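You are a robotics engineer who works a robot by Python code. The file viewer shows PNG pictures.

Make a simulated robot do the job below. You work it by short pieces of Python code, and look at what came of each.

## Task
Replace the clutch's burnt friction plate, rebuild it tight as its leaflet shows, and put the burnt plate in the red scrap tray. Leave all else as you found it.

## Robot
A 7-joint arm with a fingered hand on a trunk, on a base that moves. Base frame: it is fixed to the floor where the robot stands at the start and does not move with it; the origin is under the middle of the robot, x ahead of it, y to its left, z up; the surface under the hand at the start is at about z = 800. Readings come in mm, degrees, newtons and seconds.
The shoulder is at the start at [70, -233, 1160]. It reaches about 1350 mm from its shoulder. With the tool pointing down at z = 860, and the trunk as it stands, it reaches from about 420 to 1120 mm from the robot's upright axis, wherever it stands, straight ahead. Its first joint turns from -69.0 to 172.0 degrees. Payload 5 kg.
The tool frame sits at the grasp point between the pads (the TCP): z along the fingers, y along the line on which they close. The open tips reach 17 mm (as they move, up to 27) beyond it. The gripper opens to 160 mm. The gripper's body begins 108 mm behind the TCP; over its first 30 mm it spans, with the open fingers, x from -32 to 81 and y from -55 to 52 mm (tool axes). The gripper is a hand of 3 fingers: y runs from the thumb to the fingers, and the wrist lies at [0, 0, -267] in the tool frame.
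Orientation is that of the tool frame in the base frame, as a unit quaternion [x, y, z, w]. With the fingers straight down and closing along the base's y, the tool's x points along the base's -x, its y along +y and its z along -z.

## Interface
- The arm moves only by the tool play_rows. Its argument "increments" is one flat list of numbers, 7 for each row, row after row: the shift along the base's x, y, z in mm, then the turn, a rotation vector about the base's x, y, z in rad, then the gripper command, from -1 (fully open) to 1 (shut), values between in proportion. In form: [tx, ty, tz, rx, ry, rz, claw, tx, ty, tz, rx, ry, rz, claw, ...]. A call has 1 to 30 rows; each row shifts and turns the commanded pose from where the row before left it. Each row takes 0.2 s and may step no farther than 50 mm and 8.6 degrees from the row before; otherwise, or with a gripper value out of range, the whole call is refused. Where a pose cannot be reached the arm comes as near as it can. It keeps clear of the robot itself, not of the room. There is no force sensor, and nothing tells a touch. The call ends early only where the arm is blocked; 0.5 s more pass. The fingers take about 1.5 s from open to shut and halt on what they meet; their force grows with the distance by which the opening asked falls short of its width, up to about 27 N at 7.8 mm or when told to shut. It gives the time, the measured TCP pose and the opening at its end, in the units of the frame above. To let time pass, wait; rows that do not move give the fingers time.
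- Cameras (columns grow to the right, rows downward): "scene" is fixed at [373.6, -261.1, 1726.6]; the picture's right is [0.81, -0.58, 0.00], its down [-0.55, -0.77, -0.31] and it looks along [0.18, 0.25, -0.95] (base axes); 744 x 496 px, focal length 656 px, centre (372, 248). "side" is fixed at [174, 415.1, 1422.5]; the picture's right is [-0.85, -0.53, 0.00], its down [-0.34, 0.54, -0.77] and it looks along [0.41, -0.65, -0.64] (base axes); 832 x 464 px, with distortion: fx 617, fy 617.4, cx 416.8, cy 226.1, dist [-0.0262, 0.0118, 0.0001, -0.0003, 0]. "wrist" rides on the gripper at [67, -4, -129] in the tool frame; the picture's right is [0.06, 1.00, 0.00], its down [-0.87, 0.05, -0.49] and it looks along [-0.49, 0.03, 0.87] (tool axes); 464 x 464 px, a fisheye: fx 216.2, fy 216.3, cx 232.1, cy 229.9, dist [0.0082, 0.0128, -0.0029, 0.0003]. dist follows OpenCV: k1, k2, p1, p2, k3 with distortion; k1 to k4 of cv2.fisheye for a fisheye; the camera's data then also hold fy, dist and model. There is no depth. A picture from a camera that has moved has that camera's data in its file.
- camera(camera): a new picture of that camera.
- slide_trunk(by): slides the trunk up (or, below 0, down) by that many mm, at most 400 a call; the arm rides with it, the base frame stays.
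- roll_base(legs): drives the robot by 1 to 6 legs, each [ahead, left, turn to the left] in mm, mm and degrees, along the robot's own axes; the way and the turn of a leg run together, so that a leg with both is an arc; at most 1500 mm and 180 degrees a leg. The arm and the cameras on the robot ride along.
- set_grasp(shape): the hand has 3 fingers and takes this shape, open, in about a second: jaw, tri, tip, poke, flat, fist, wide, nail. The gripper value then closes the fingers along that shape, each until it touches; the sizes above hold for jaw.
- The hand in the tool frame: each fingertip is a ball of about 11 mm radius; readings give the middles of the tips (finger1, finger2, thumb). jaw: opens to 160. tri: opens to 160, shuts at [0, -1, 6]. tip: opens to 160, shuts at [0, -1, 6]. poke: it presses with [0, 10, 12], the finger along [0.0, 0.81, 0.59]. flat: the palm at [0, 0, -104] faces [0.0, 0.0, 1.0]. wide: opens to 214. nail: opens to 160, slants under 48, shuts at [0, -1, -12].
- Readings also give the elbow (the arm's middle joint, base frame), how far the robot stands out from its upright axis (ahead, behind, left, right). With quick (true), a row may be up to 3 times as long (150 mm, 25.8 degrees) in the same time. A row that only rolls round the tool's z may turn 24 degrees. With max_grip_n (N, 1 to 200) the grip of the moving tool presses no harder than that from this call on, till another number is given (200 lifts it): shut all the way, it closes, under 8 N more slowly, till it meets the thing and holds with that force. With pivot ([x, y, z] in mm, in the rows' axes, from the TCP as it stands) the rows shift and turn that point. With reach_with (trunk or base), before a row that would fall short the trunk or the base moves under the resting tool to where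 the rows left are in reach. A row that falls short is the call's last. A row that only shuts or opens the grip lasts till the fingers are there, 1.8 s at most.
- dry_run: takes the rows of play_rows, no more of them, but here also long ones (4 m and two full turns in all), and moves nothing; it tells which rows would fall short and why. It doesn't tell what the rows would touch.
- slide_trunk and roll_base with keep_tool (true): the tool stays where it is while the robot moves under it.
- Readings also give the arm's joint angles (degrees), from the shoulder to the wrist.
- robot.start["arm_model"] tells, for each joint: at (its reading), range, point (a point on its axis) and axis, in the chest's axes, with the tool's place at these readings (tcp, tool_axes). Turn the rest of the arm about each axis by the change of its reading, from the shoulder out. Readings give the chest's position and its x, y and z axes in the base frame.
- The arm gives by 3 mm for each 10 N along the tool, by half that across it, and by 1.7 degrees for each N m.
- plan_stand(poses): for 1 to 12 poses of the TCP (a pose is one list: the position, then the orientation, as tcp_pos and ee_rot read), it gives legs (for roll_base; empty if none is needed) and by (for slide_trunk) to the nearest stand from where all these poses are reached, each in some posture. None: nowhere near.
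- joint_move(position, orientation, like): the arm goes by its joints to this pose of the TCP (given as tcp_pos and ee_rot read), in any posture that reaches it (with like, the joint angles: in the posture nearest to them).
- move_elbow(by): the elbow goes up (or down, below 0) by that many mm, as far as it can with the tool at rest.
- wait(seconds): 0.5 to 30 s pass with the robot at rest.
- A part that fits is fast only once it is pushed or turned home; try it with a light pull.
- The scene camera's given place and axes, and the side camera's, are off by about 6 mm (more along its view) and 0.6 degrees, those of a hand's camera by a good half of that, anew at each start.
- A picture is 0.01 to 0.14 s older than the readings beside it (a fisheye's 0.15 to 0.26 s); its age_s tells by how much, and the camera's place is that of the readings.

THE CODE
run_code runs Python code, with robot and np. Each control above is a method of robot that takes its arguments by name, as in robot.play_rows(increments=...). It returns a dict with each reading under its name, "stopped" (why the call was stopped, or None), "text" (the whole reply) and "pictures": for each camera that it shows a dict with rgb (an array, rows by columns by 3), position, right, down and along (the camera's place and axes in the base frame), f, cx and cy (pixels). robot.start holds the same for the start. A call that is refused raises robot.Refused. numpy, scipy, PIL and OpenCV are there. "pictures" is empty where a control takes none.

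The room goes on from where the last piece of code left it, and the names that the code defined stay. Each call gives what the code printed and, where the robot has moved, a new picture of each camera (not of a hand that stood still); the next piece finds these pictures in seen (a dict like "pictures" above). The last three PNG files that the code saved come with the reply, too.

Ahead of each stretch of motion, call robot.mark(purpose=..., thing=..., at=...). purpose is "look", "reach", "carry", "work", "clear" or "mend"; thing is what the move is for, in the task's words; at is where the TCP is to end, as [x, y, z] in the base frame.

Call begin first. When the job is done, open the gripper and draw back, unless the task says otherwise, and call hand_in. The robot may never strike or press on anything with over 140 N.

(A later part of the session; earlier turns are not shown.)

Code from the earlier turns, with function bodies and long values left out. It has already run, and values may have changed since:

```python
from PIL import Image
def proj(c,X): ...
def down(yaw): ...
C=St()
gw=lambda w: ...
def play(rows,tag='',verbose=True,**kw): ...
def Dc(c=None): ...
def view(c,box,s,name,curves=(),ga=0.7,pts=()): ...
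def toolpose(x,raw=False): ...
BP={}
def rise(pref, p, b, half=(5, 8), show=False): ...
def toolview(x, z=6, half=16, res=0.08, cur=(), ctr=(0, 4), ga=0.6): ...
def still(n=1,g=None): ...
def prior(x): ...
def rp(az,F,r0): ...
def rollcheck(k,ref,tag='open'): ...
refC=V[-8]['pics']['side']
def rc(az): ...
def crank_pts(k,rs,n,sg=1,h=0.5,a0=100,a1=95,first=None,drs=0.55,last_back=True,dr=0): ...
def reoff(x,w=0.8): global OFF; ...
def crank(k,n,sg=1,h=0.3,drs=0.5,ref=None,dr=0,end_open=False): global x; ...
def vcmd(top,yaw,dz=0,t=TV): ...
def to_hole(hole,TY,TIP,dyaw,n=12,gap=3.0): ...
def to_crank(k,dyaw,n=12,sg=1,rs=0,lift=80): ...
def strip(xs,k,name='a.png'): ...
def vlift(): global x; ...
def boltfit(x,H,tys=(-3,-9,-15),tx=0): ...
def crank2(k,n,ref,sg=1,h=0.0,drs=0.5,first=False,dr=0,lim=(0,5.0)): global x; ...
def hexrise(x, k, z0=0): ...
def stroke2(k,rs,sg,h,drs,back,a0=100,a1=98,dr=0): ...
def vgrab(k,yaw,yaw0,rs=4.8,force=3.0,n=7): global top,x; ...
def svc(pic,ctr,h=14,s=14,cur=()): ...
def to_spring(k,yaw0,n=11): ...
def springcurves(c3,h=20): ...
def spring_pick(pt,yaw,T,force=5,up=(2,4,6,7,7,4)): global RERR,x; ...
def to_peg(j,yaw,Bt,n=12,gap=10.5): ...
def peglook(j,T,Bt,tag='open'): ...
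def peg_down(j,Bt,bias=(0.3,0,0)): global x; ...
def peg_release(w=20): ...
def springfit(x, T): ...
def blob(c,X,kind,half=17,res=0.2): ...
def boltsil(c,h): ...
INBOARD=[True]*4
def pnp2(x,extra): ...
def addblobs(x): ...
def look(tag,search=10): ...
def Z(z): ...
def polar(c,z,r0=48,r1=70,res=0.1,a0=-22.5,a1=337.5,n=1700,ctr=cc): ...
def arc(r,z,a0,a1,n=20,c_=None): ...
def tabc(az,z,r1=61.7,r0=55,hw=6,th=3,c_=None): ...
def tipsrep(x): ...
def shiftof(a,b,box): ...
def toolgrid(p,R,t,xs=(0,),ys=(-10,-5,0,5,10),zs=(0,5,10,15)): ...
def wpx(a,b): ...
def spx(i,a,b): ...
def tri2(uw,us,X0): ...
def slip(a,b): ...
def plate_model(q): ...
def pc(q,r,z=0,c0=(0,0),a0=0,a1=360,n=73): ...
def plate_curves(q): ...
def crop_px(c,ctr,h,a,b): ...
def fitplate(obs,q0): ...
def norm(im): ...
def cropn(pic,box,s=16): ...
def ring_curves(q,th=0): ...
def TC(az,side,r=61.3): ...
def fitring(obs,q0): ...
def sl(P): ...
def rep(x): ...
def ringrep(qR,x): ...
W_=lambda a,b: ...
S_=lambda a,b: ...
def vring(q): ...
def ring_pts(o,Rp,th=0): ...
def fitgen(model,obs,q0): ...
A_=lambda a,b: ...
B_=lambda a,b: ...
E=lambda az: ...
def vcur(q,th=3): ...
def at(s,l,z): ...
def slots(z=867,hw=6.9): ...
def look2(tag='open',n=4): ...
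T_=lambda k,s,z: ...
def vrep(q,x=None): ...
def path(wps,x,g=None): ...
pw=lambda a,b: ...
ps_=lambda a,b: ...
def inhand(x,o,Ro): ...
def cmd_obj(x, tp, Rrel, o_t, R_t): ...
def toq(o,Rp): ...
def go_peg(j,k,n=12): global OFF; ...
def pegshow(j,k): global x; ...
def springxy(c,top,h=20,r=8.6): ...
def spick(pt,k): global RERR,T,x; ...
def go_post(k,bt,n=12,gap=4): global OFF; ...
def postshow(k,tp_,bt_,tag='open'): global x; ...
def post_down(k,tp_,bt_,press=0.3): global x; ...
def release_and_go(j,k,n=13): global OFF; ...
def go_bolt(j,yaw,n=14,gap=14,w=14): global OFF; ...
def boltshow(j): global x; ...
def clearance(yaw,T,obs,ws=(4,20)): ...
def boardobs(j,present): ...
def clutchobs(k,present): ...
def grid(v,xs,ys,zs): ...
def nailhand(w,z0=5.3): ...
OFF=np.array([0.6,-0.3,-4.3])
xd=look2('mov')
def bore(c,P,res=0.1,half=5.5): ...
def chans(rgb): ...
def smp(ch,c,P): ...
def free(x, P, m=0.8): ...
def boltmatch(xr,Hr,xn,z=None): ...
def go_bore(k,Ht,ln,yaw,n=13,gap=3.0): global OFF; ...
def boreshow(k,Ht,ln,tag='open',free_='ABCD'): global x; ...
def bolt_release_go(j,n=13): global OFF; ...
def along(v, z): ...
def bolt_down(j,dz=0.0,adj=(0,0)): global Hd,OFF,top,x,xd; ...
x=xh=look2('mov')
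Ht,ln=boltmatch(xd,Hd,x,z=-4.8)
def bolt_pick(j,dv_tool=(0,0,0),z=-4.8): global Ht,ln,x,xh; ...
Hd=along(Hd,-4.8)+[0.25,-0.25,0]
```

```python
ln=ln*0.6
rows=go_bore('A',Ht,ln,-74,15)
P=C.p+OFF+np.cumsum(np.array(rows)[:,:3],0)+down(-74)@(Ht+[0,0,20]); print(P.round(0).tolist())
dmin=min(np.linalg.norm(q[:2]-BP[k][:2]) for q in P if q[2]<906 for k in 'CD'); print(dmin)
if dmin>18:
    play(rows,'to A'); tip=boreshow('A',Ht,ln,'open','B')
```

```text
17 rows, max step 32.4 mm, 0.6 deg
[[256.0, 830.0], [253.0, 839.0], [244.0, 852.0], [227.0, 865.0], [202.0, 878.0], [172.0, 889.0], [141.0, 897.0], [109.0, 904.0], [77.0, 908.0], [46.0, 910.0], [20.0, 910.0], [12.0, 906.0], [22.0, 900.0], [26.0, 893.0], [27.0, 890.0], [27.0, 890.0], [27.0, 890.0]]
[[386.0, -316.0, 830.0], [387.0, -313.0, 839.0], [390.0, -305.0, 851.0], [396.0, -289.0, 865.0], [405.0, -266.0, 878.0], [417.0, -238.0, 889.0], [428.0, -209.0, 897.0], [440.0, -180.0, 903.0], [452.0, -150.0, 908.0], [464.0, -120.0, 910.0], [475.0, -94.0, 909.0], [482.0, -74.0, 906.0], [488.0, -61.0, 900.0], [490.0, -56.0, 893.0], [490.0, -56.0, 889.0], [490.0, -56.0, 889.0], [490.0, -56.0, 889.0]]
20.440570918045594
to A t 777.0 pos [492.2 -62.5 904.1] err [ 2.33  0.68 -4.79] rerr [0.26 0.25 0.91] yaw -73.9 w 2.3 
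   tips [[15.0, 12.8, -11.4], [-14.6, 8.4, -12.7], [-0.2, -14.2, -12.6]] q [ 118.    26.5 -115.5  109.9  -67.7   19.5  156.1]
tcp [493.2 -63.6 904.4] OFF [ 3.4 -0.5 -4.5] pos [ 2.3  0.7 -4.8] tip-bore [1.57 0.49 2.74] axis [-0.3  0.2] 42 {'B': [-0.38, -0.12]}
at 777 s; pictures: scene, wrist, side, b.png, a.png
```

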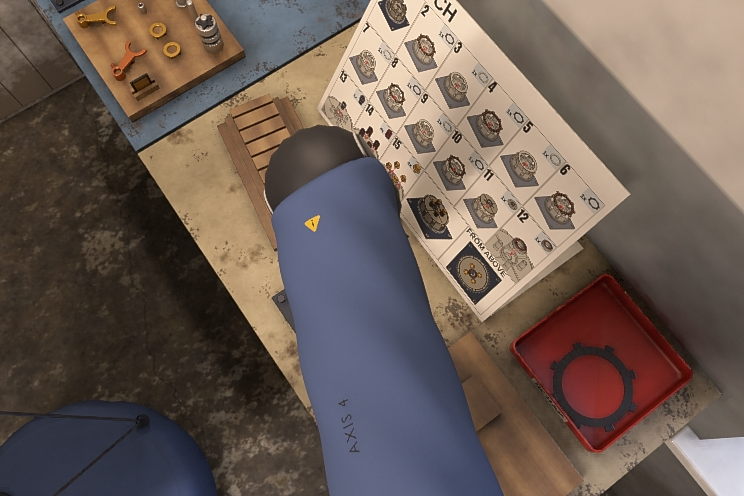

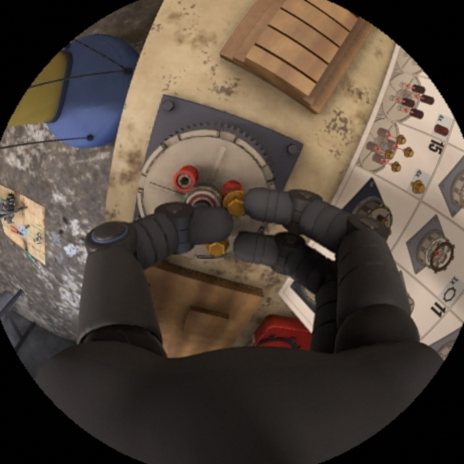

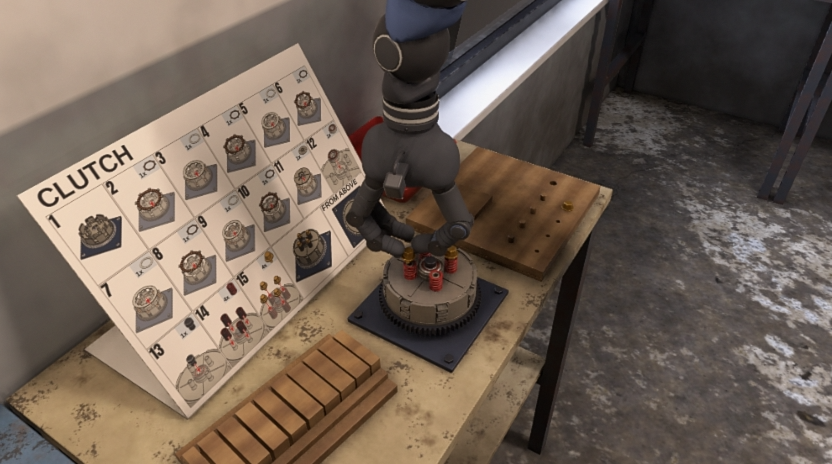

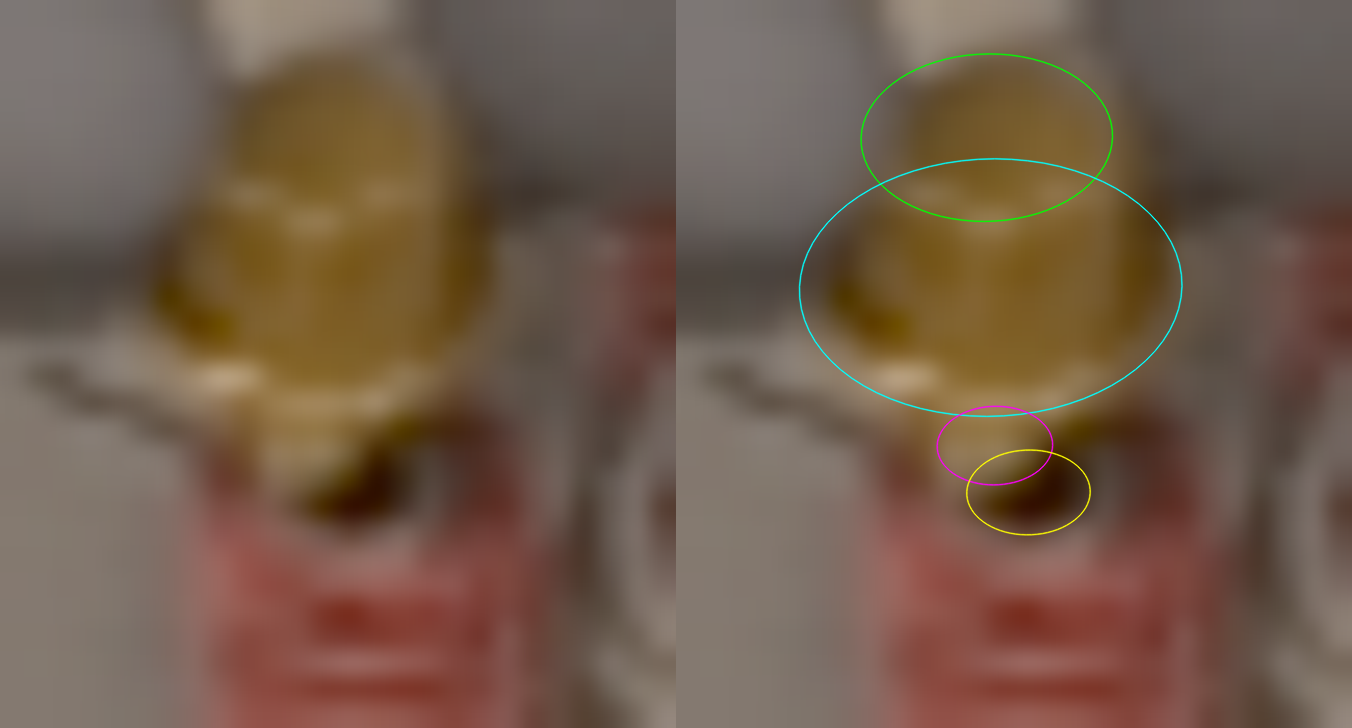

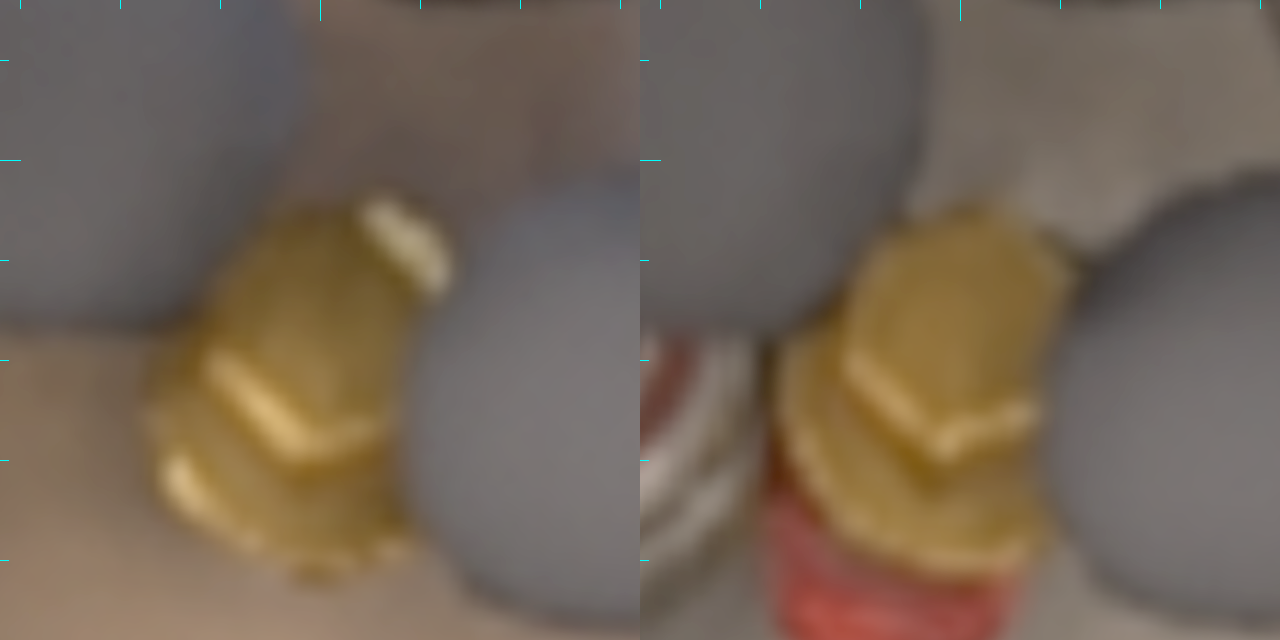

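```python
robot.mark(purpose='carry',thing='clutch bolt',at=[491.2,-64.2,897.6])
play([[-1.7,-0.7,-0.2,0,0,0,C.g],[-0.3,0,-0.7,0,0,0,C.g],[0,0,-1.2,0,0,0,C.g],[0,0,-1.3,0,0,0,C.g]]+still(2),'in'); tip=boreshow('A',Ht,ln,'open','B')
```

```text
in t 778.3 pos [490.7 -62.5 902.3] err [ 2.83  1.38 -3.19] rerr [0.26 0.25 0.91] yaw -73.9 w 2.3 
   tips [[15.0, 12.8, -11.4], [-14.6, 8.4, -12.7], [-0.2, -14.2, -12.6]] q [ 117.8   26.6 -115.4  110.3  -67.6   19.2  156.4]
tcp [490.6 -63.7 901.5] OFF [ 2.7  0.2 -4. ] pos [ 2.8  1.4 -3.2] tip-bore [-1.09  0.41 -0.14] axis [-0.3  0.2] 41 {'B': [-0.24, -0.13]}
at 778 s; pictures: scene, wrist, side, b.png, a.png
```

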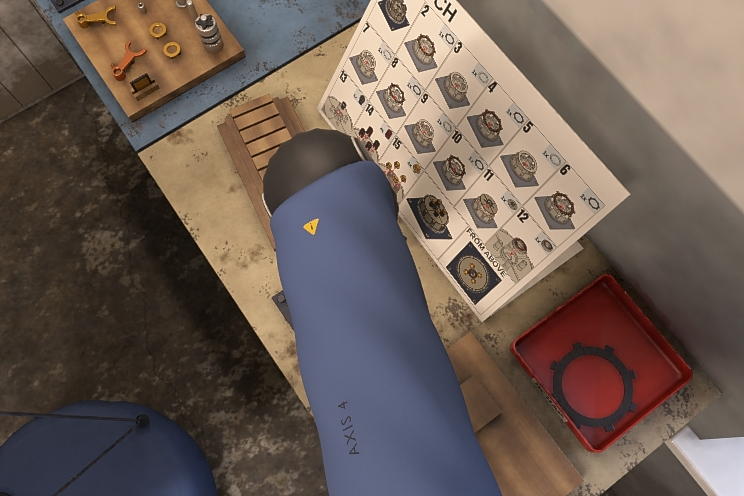

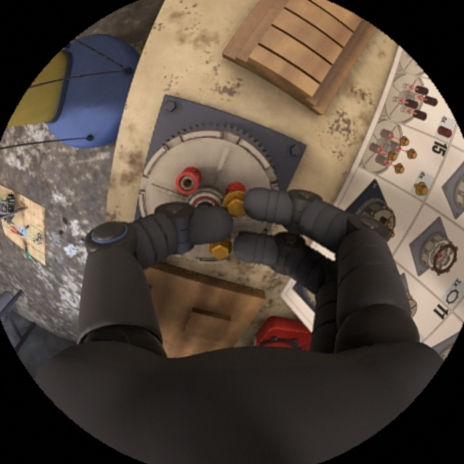

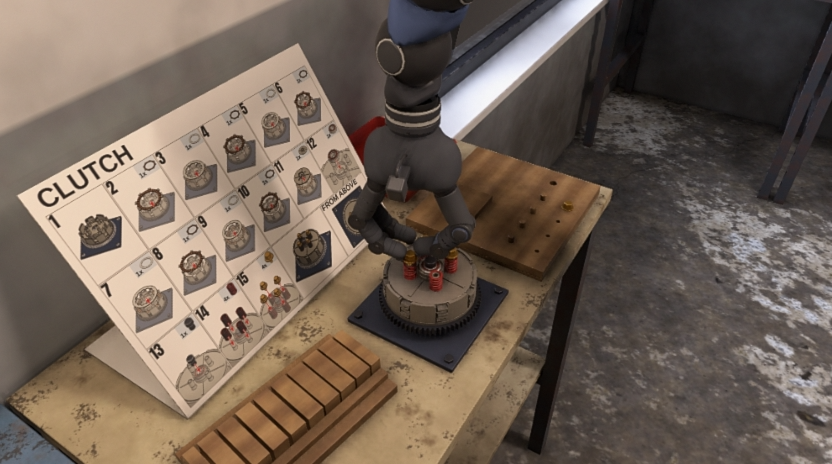

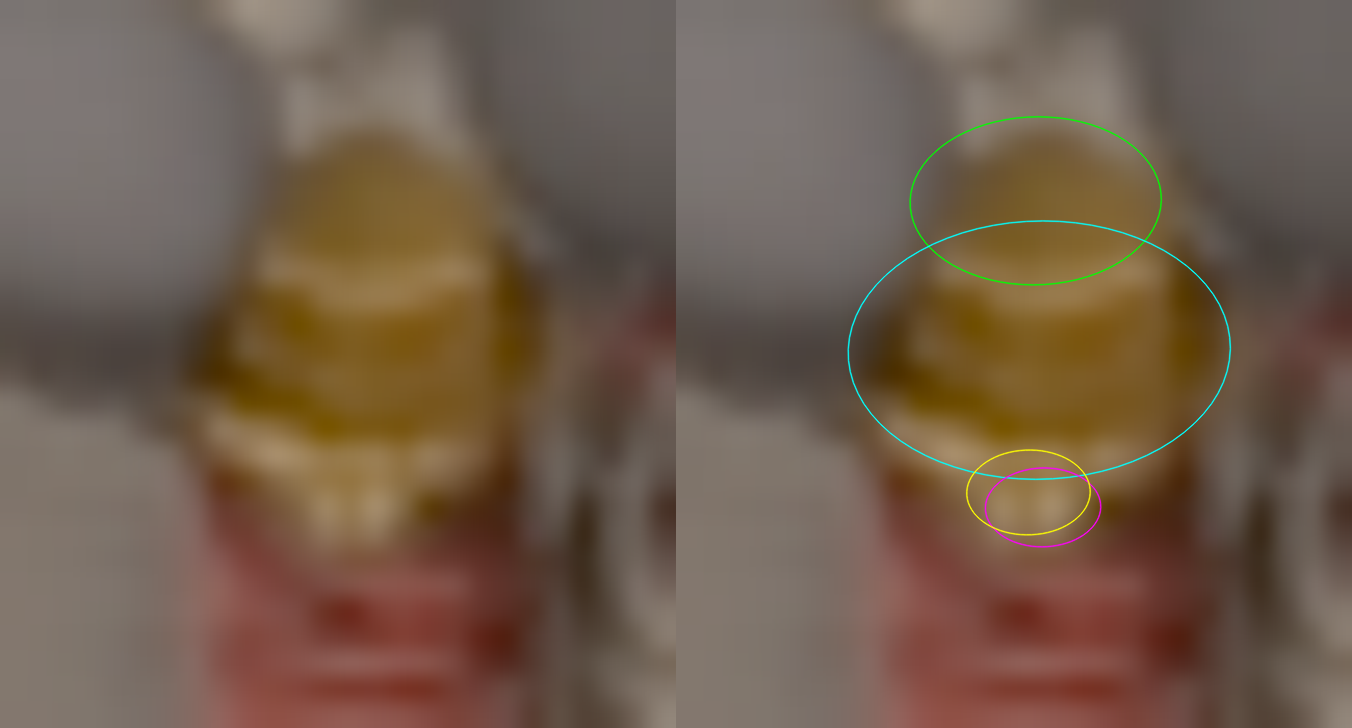

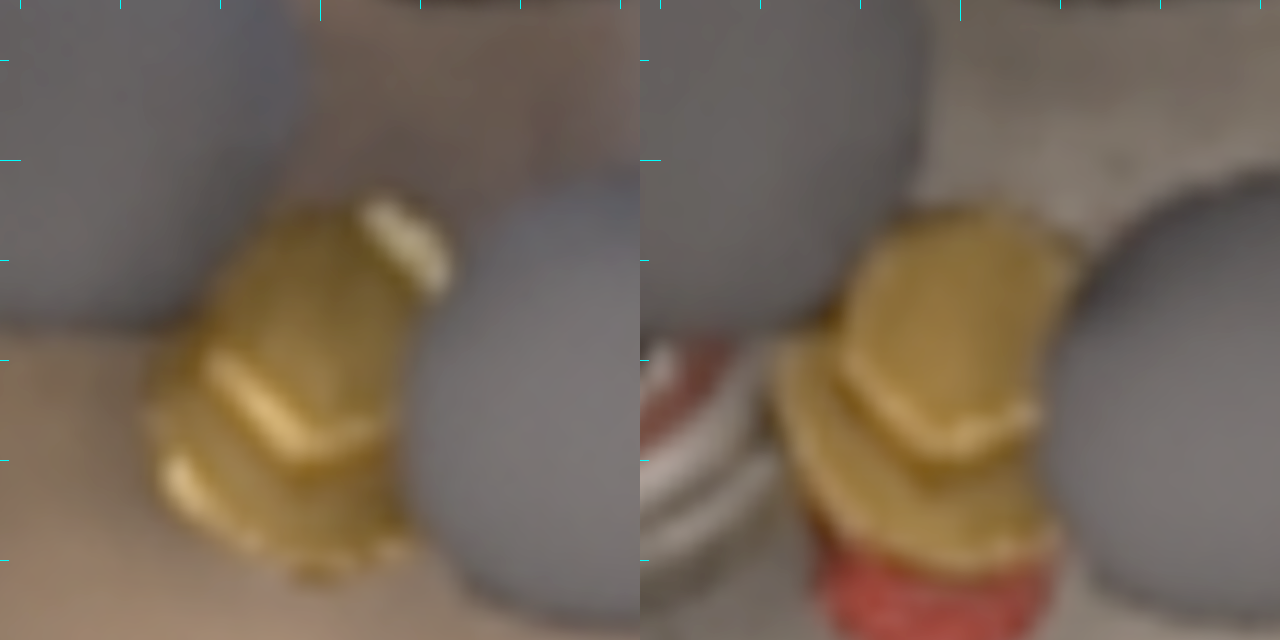

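```python
play([[0.4,-0.5,-0.3,0,0,0,C.g],[0,0,-0.9,0,0,0,C.g],[0,0,-1.2,0,0,0,C.g]]+still(2),'in'); tip=boreshow('A',Ht,ln,'open','B')
```

```text
in t 779.4 pos [489.8 -62.8 897.9] err [ 1.53  1.58 -5.19] rerr [0.26 0.25 0.91] yaw -73.9 w 2.3 
   tips [[15.0, 12.8, -11.4], [-14.6, 8.4, -12.7], [-0.2, -14.2, -12.6]] q [ 117.6   26.7 -115.5  110.4  -67.5   18.9  156.4]
tcp [490.4 -64.2 898.8] OFF [ 2.2  0.2 -4.2] pos [ 1.5  1.6 -5.2] tip-bore [-1.21 -0.02 -2.8 ] axis [-0.3  0.2] 41 {'B': [-0.26, -0.13]}
at 779 s; pictures: scene, wrist, side, b.png, a.png
```

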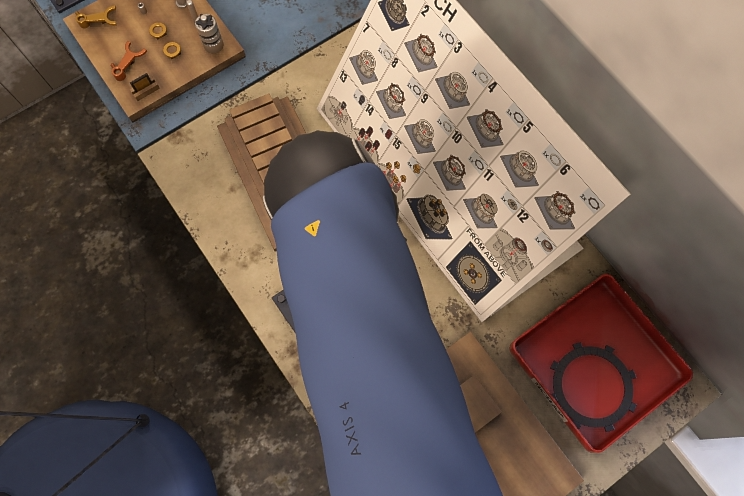

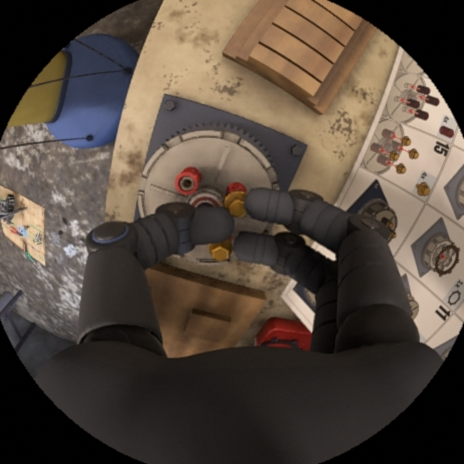

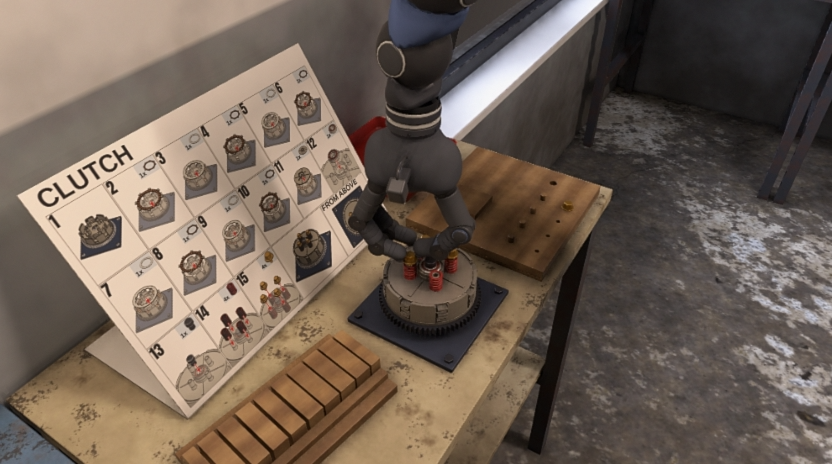

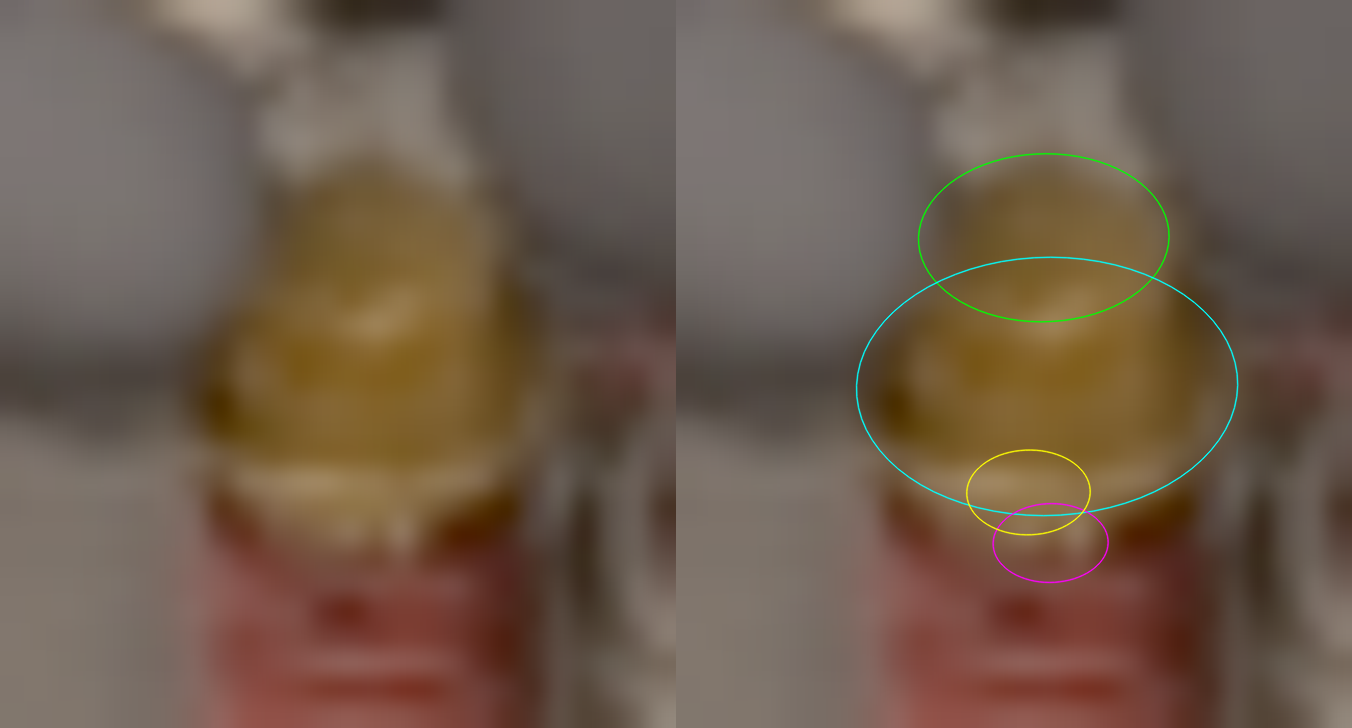

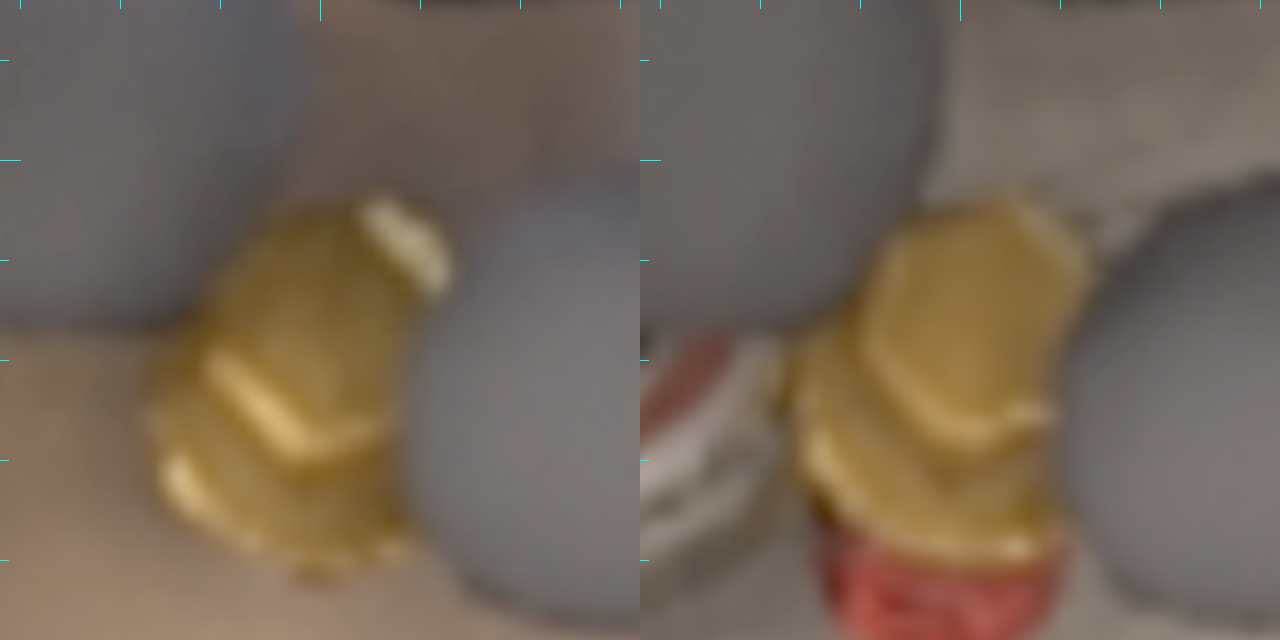

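```python
play([[0.8,0,-0.9,0,0,0,C.g],[0,0,-1.4,0,0,0,C.g]]+still(2),'in'); tip=boreshow('A',Ht,ln,'open','B')
print('rise A',rise(refC,x['pics']['side'],BP['A']))
```

```text
in t 780.3 pos [490.1 -63.7 897.1] err [ 1.03  0.68 -3.69] rerr [0.26 0.25 0.91] yaw -73.9 w 2.7 
   tips [[15.0, 14.2, -10.9], [-14.6, 8.4, -12.7], [-0.3, -13.3, -12.1]] q [ 117.4   26.7 -115.5  110.3  -67.5   18.8  156.2]
tcp [490.9 -64.6 897.4] OFF [ 1.8 -0.3 -3.3] pos [ 1.   0.7 -3.7] tip-bore [-0.77 -0.5  -4.2 ] axis [-0.3  0.2] 39 {'B': [-0.1, -0.1]}
rise A (np.float64(3.65), np.float64(0.75))
at 780 s; pictures: scene, wrist, side, b.png, a.png
```

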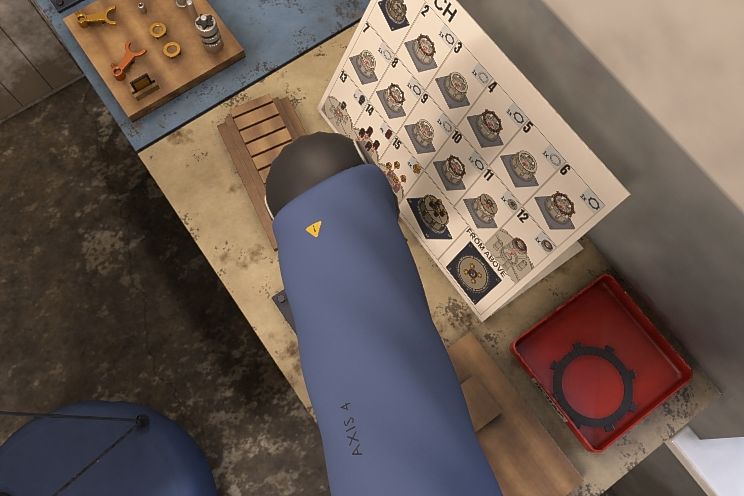

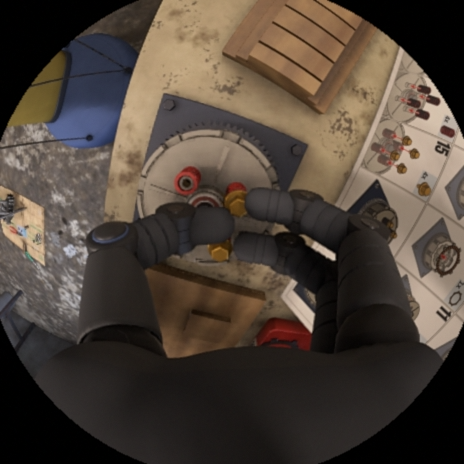

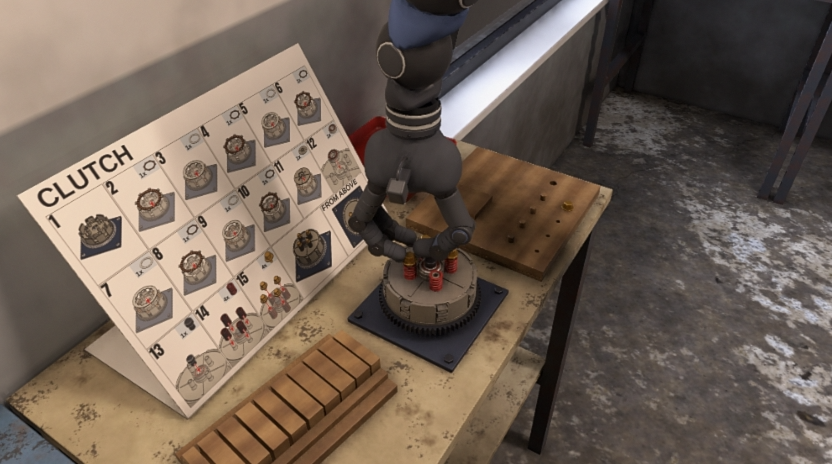

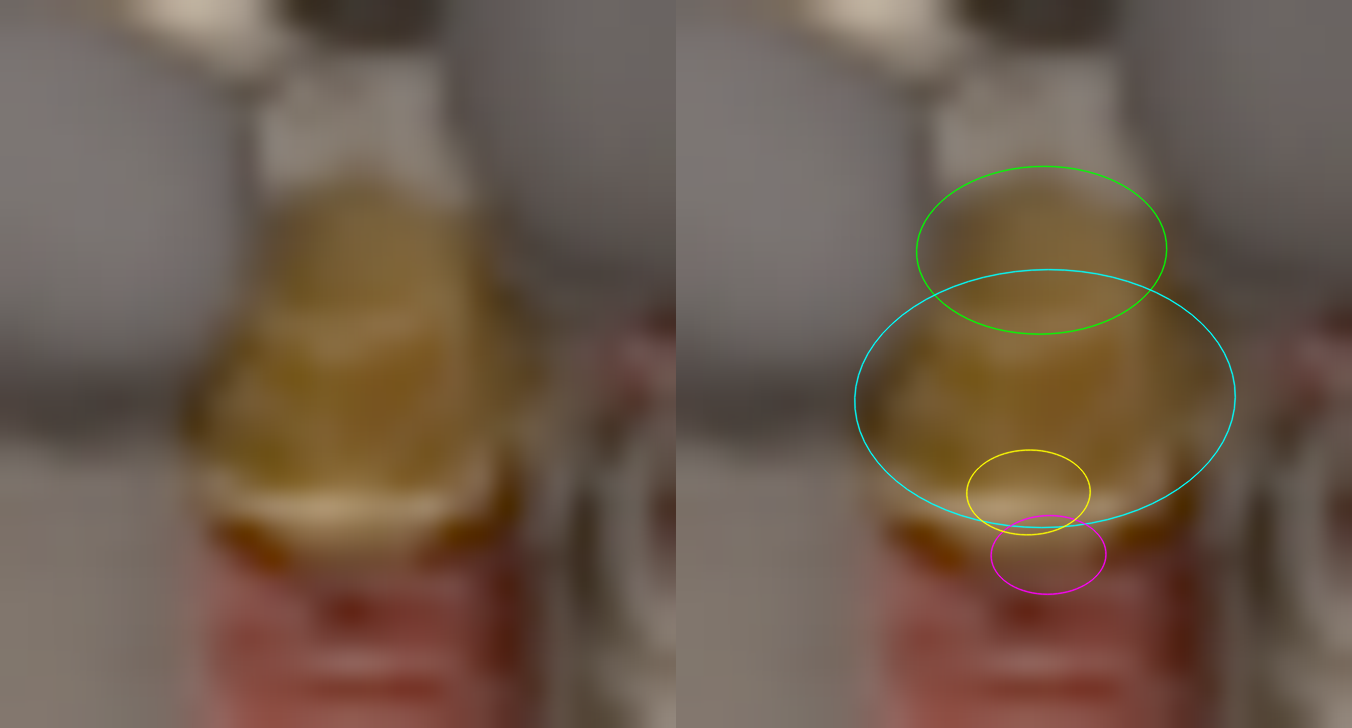

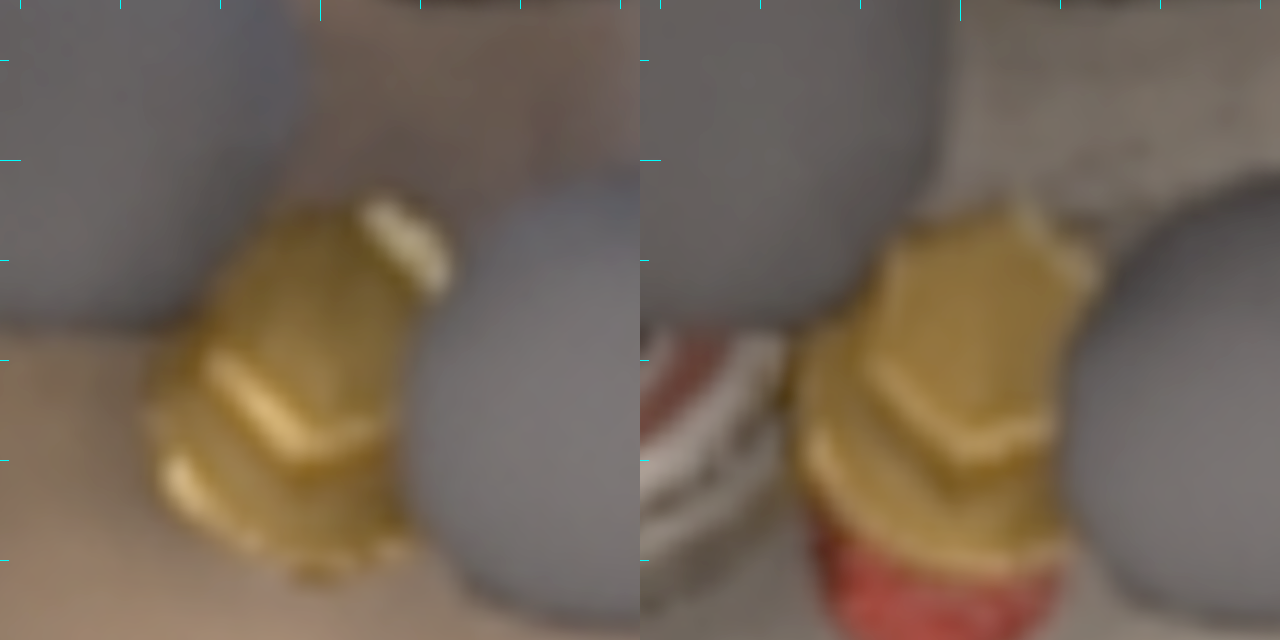

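```python
bolt_release_go(3,15)
print([(k,rise(refC,x['pics']['side'],BP[k])) for k in 'ACD'])
```

```text
17 rows, max step 29.6 mm, 7.6 deg
[[488.0, -68.0, 912.0], [484.0, -79.0, 915.0], [478.0, -97.0, 917.0], [469.0, -123.0, 917.0], [460.0, -151.0, 916.0], [450.0, -179.0, 914.0], [441.0, -207.0, 911.0], [432.0, -235.0, 906.0], [422.0, -262.0, 899.0], [413.0, -289.0, 891.0], [404.0, -315.0, 879.0], [397.0, -336.0, 865.0], [393.0, -349.0, 850.0], [391.0, -353.0, 839.0], [391.0, -354.0, 836.0], [391.0, -354.0, 836.0], [391.0, -354.0, 836.0]]
to bolt t 784.9 pos [ 391.9 -352.   834.6] err [ 0.64  1.75 -5.9 ] rerr [0.09 0.24 0.97] yaw 15.2 w 15.2 
   tips [[15.0, 17.9, -11.9], [-15.2, 17.7, -11.3], [-0.4, -20.1, -14.0]] q [ 124.3   55.  -130.5  124.7  -70.2    9.    49.6]
tcp [ 391.3 -354.2  835.5] yaw 15.1 OFF [ 0.1 -0.5 -5. ] top in tool [7.6 0.6 6.2] 6 hex (np.float64(59.9), np.float64(0.33))
[('A', (np.float64(4.8), np.float64(0.99))), ('C', (np.float64(5.05), np.float64(0.99))), ('D', (np.float64(4.85), np.float64(0.98)))]
at 785 s; pictures: scene, wrist, side, a.png, b.png
```

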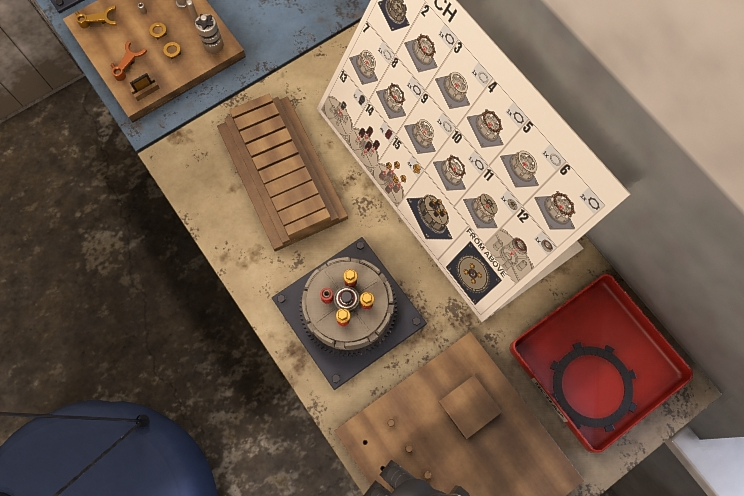

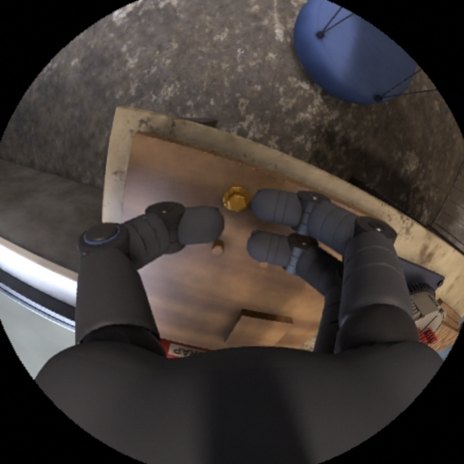

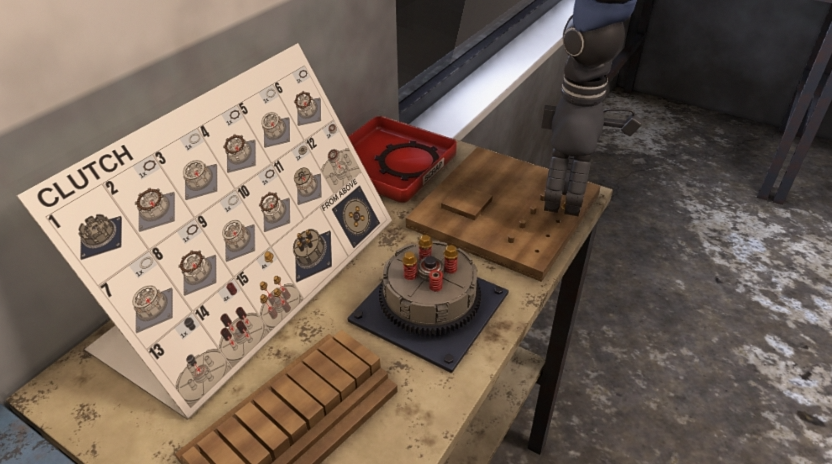

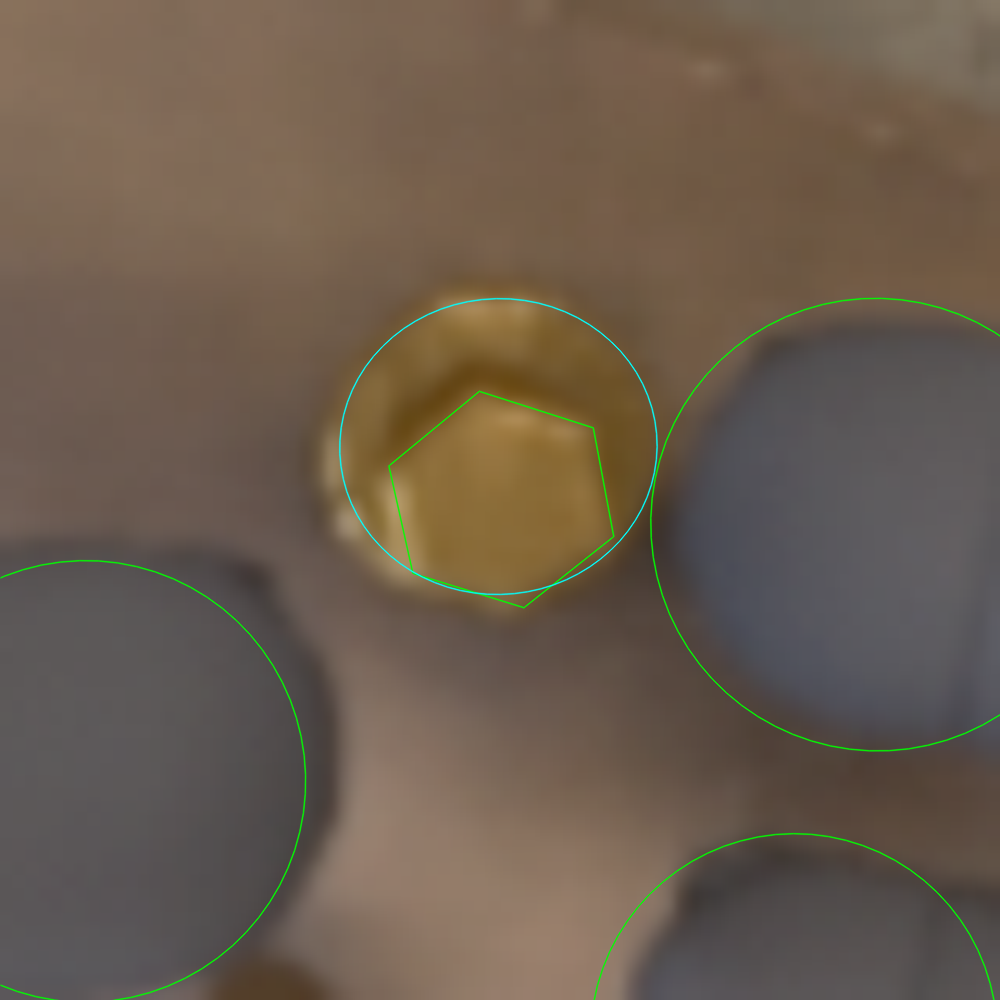

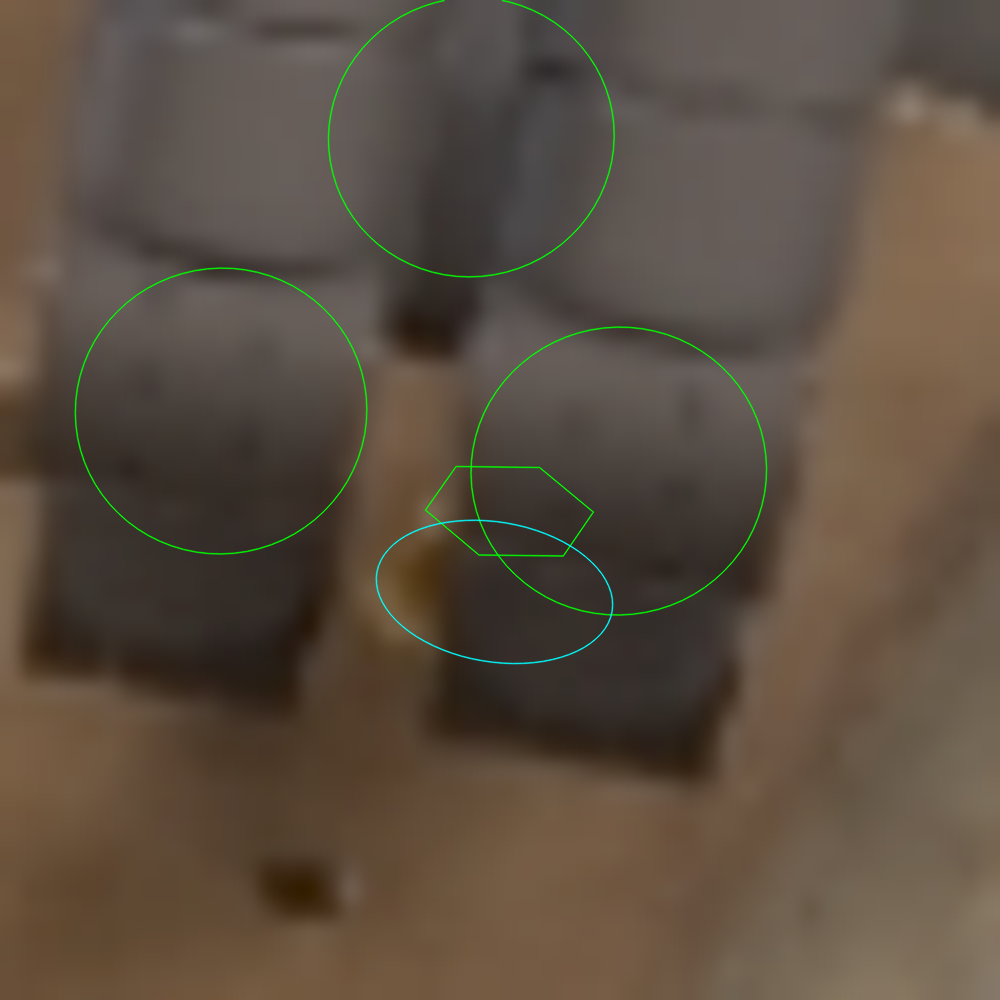

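```python
bolt_down(3,dz=0.1,adj=(0.0,-0.3)); print(C.p,xd['pos'],along(Hd,-4.8))
```

```text
top in tool [7.6 0.3 6.3]
OFF [ 1.3  0.2 -6.6] pos [ 1.2 -0.7 -4.7] rel [ 9.1  0.1 -6.5] [[15.5, 14.3, -11.2], [-14.7, 15.1, -11.5], [0.5, -17.2, -13.4]]
[ 391.29 -353.52  829.39] [ 392.5 -354.2  824.7] [ 8.36  0.18 -4.8 ]
at 786 s; pictures: scene, wrist, side, a.png, b.png
```

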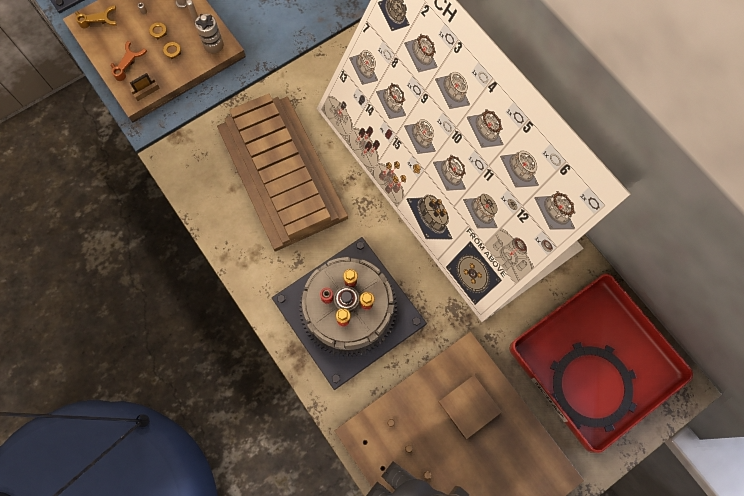

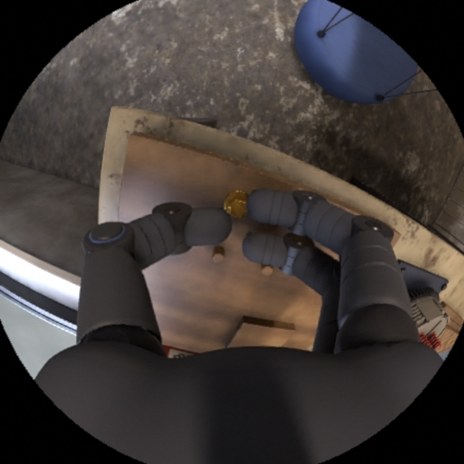

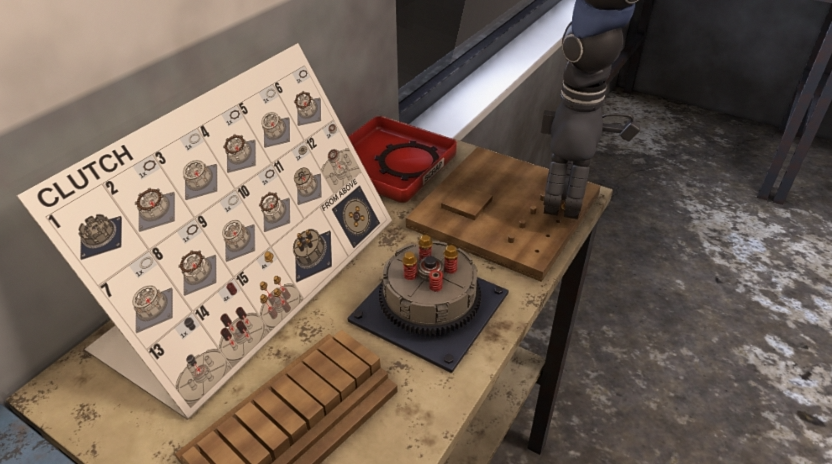

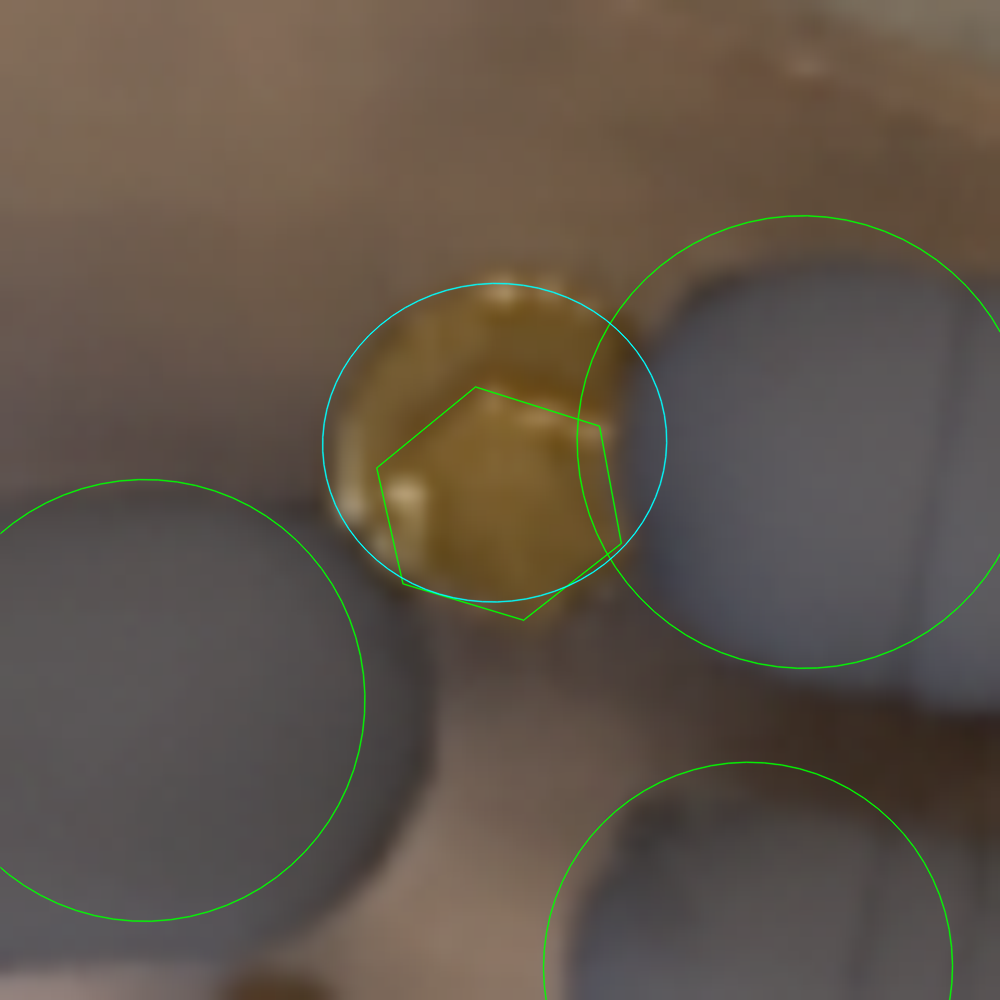

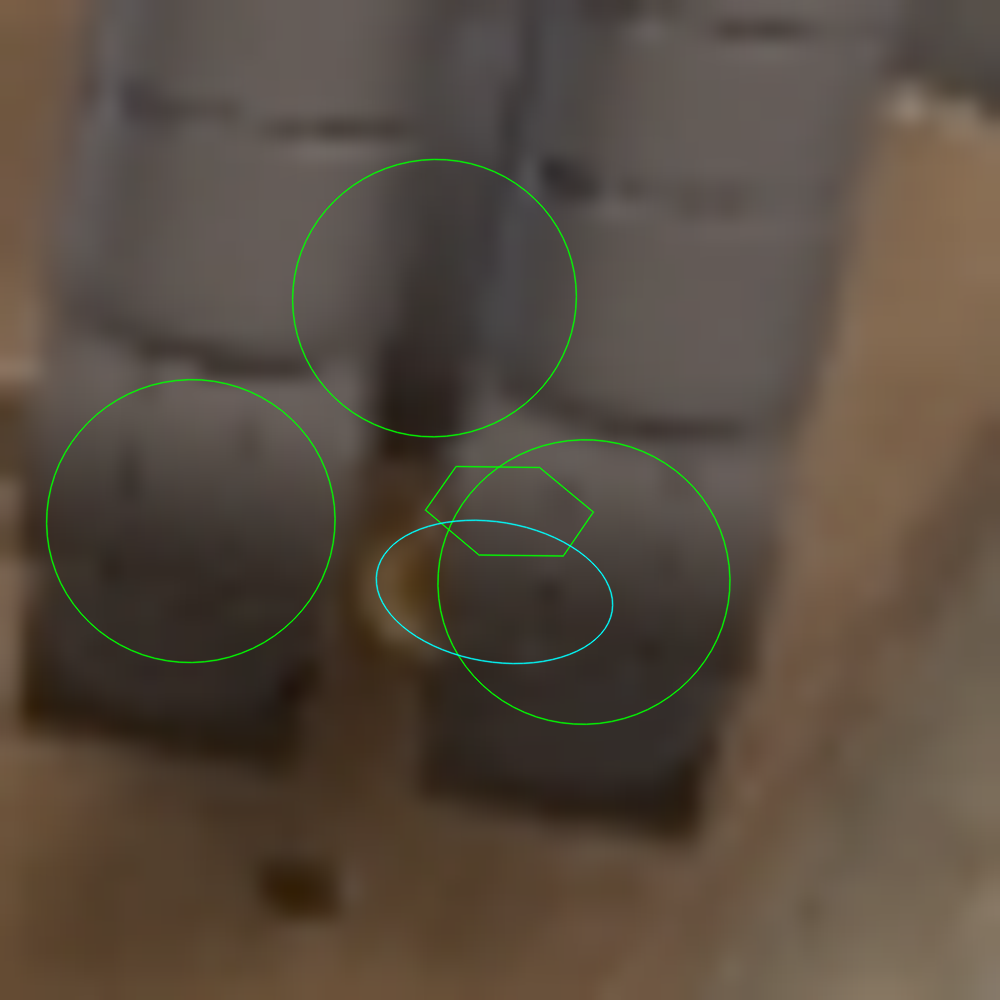

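```python
Hd=along(Hd,-4.8)+[-0.3,0.3,0]
bolt_pick(3)
```

```text
pinch t 787.6 pos [ 392.6 -354.3  824.8] err [ 1.31 -0.78 -4.59] rerr [0.2  0.26 0.86] yaw 15.1 w 2.5 
   tips [[15.2, 12.2, -11.1], [-15.2, 8.5, -12.6], [-0.1, -14.3, -13.9]] q [ 123.4   55.1 -130.7  124.5  -69.7    8.2   49.4]
lift t 789.5 pos [ 392.8 -355.   839.3] err [ 1.51 -1.48 -7.09] rerr [0.21 0.14 0.86] yaw 15.1 w 2.4 
   tips [[15.2, 12.2, -11.1], [-15.2, 8.5, -12.6], [-0.1, -14.3, -13.9]] q [ 124.5   55.3 -129.9  124.6  -70.9    9.6   49.4]
top [ 8.41 -0.05 -4.8 ] flange shift [-0.17 -0.53] spin -2.8 lean [-3.6 -0. ] scores 0.71 0.97
[ 392.  -354.7  841.2] [[15.2, 12.2, -11.1], [-15.2, 8.5, -12.6], [-0.1, -14.3, -13.9]]
at 790 s; pictures: scene, wrist, side, a.png, b.png
```

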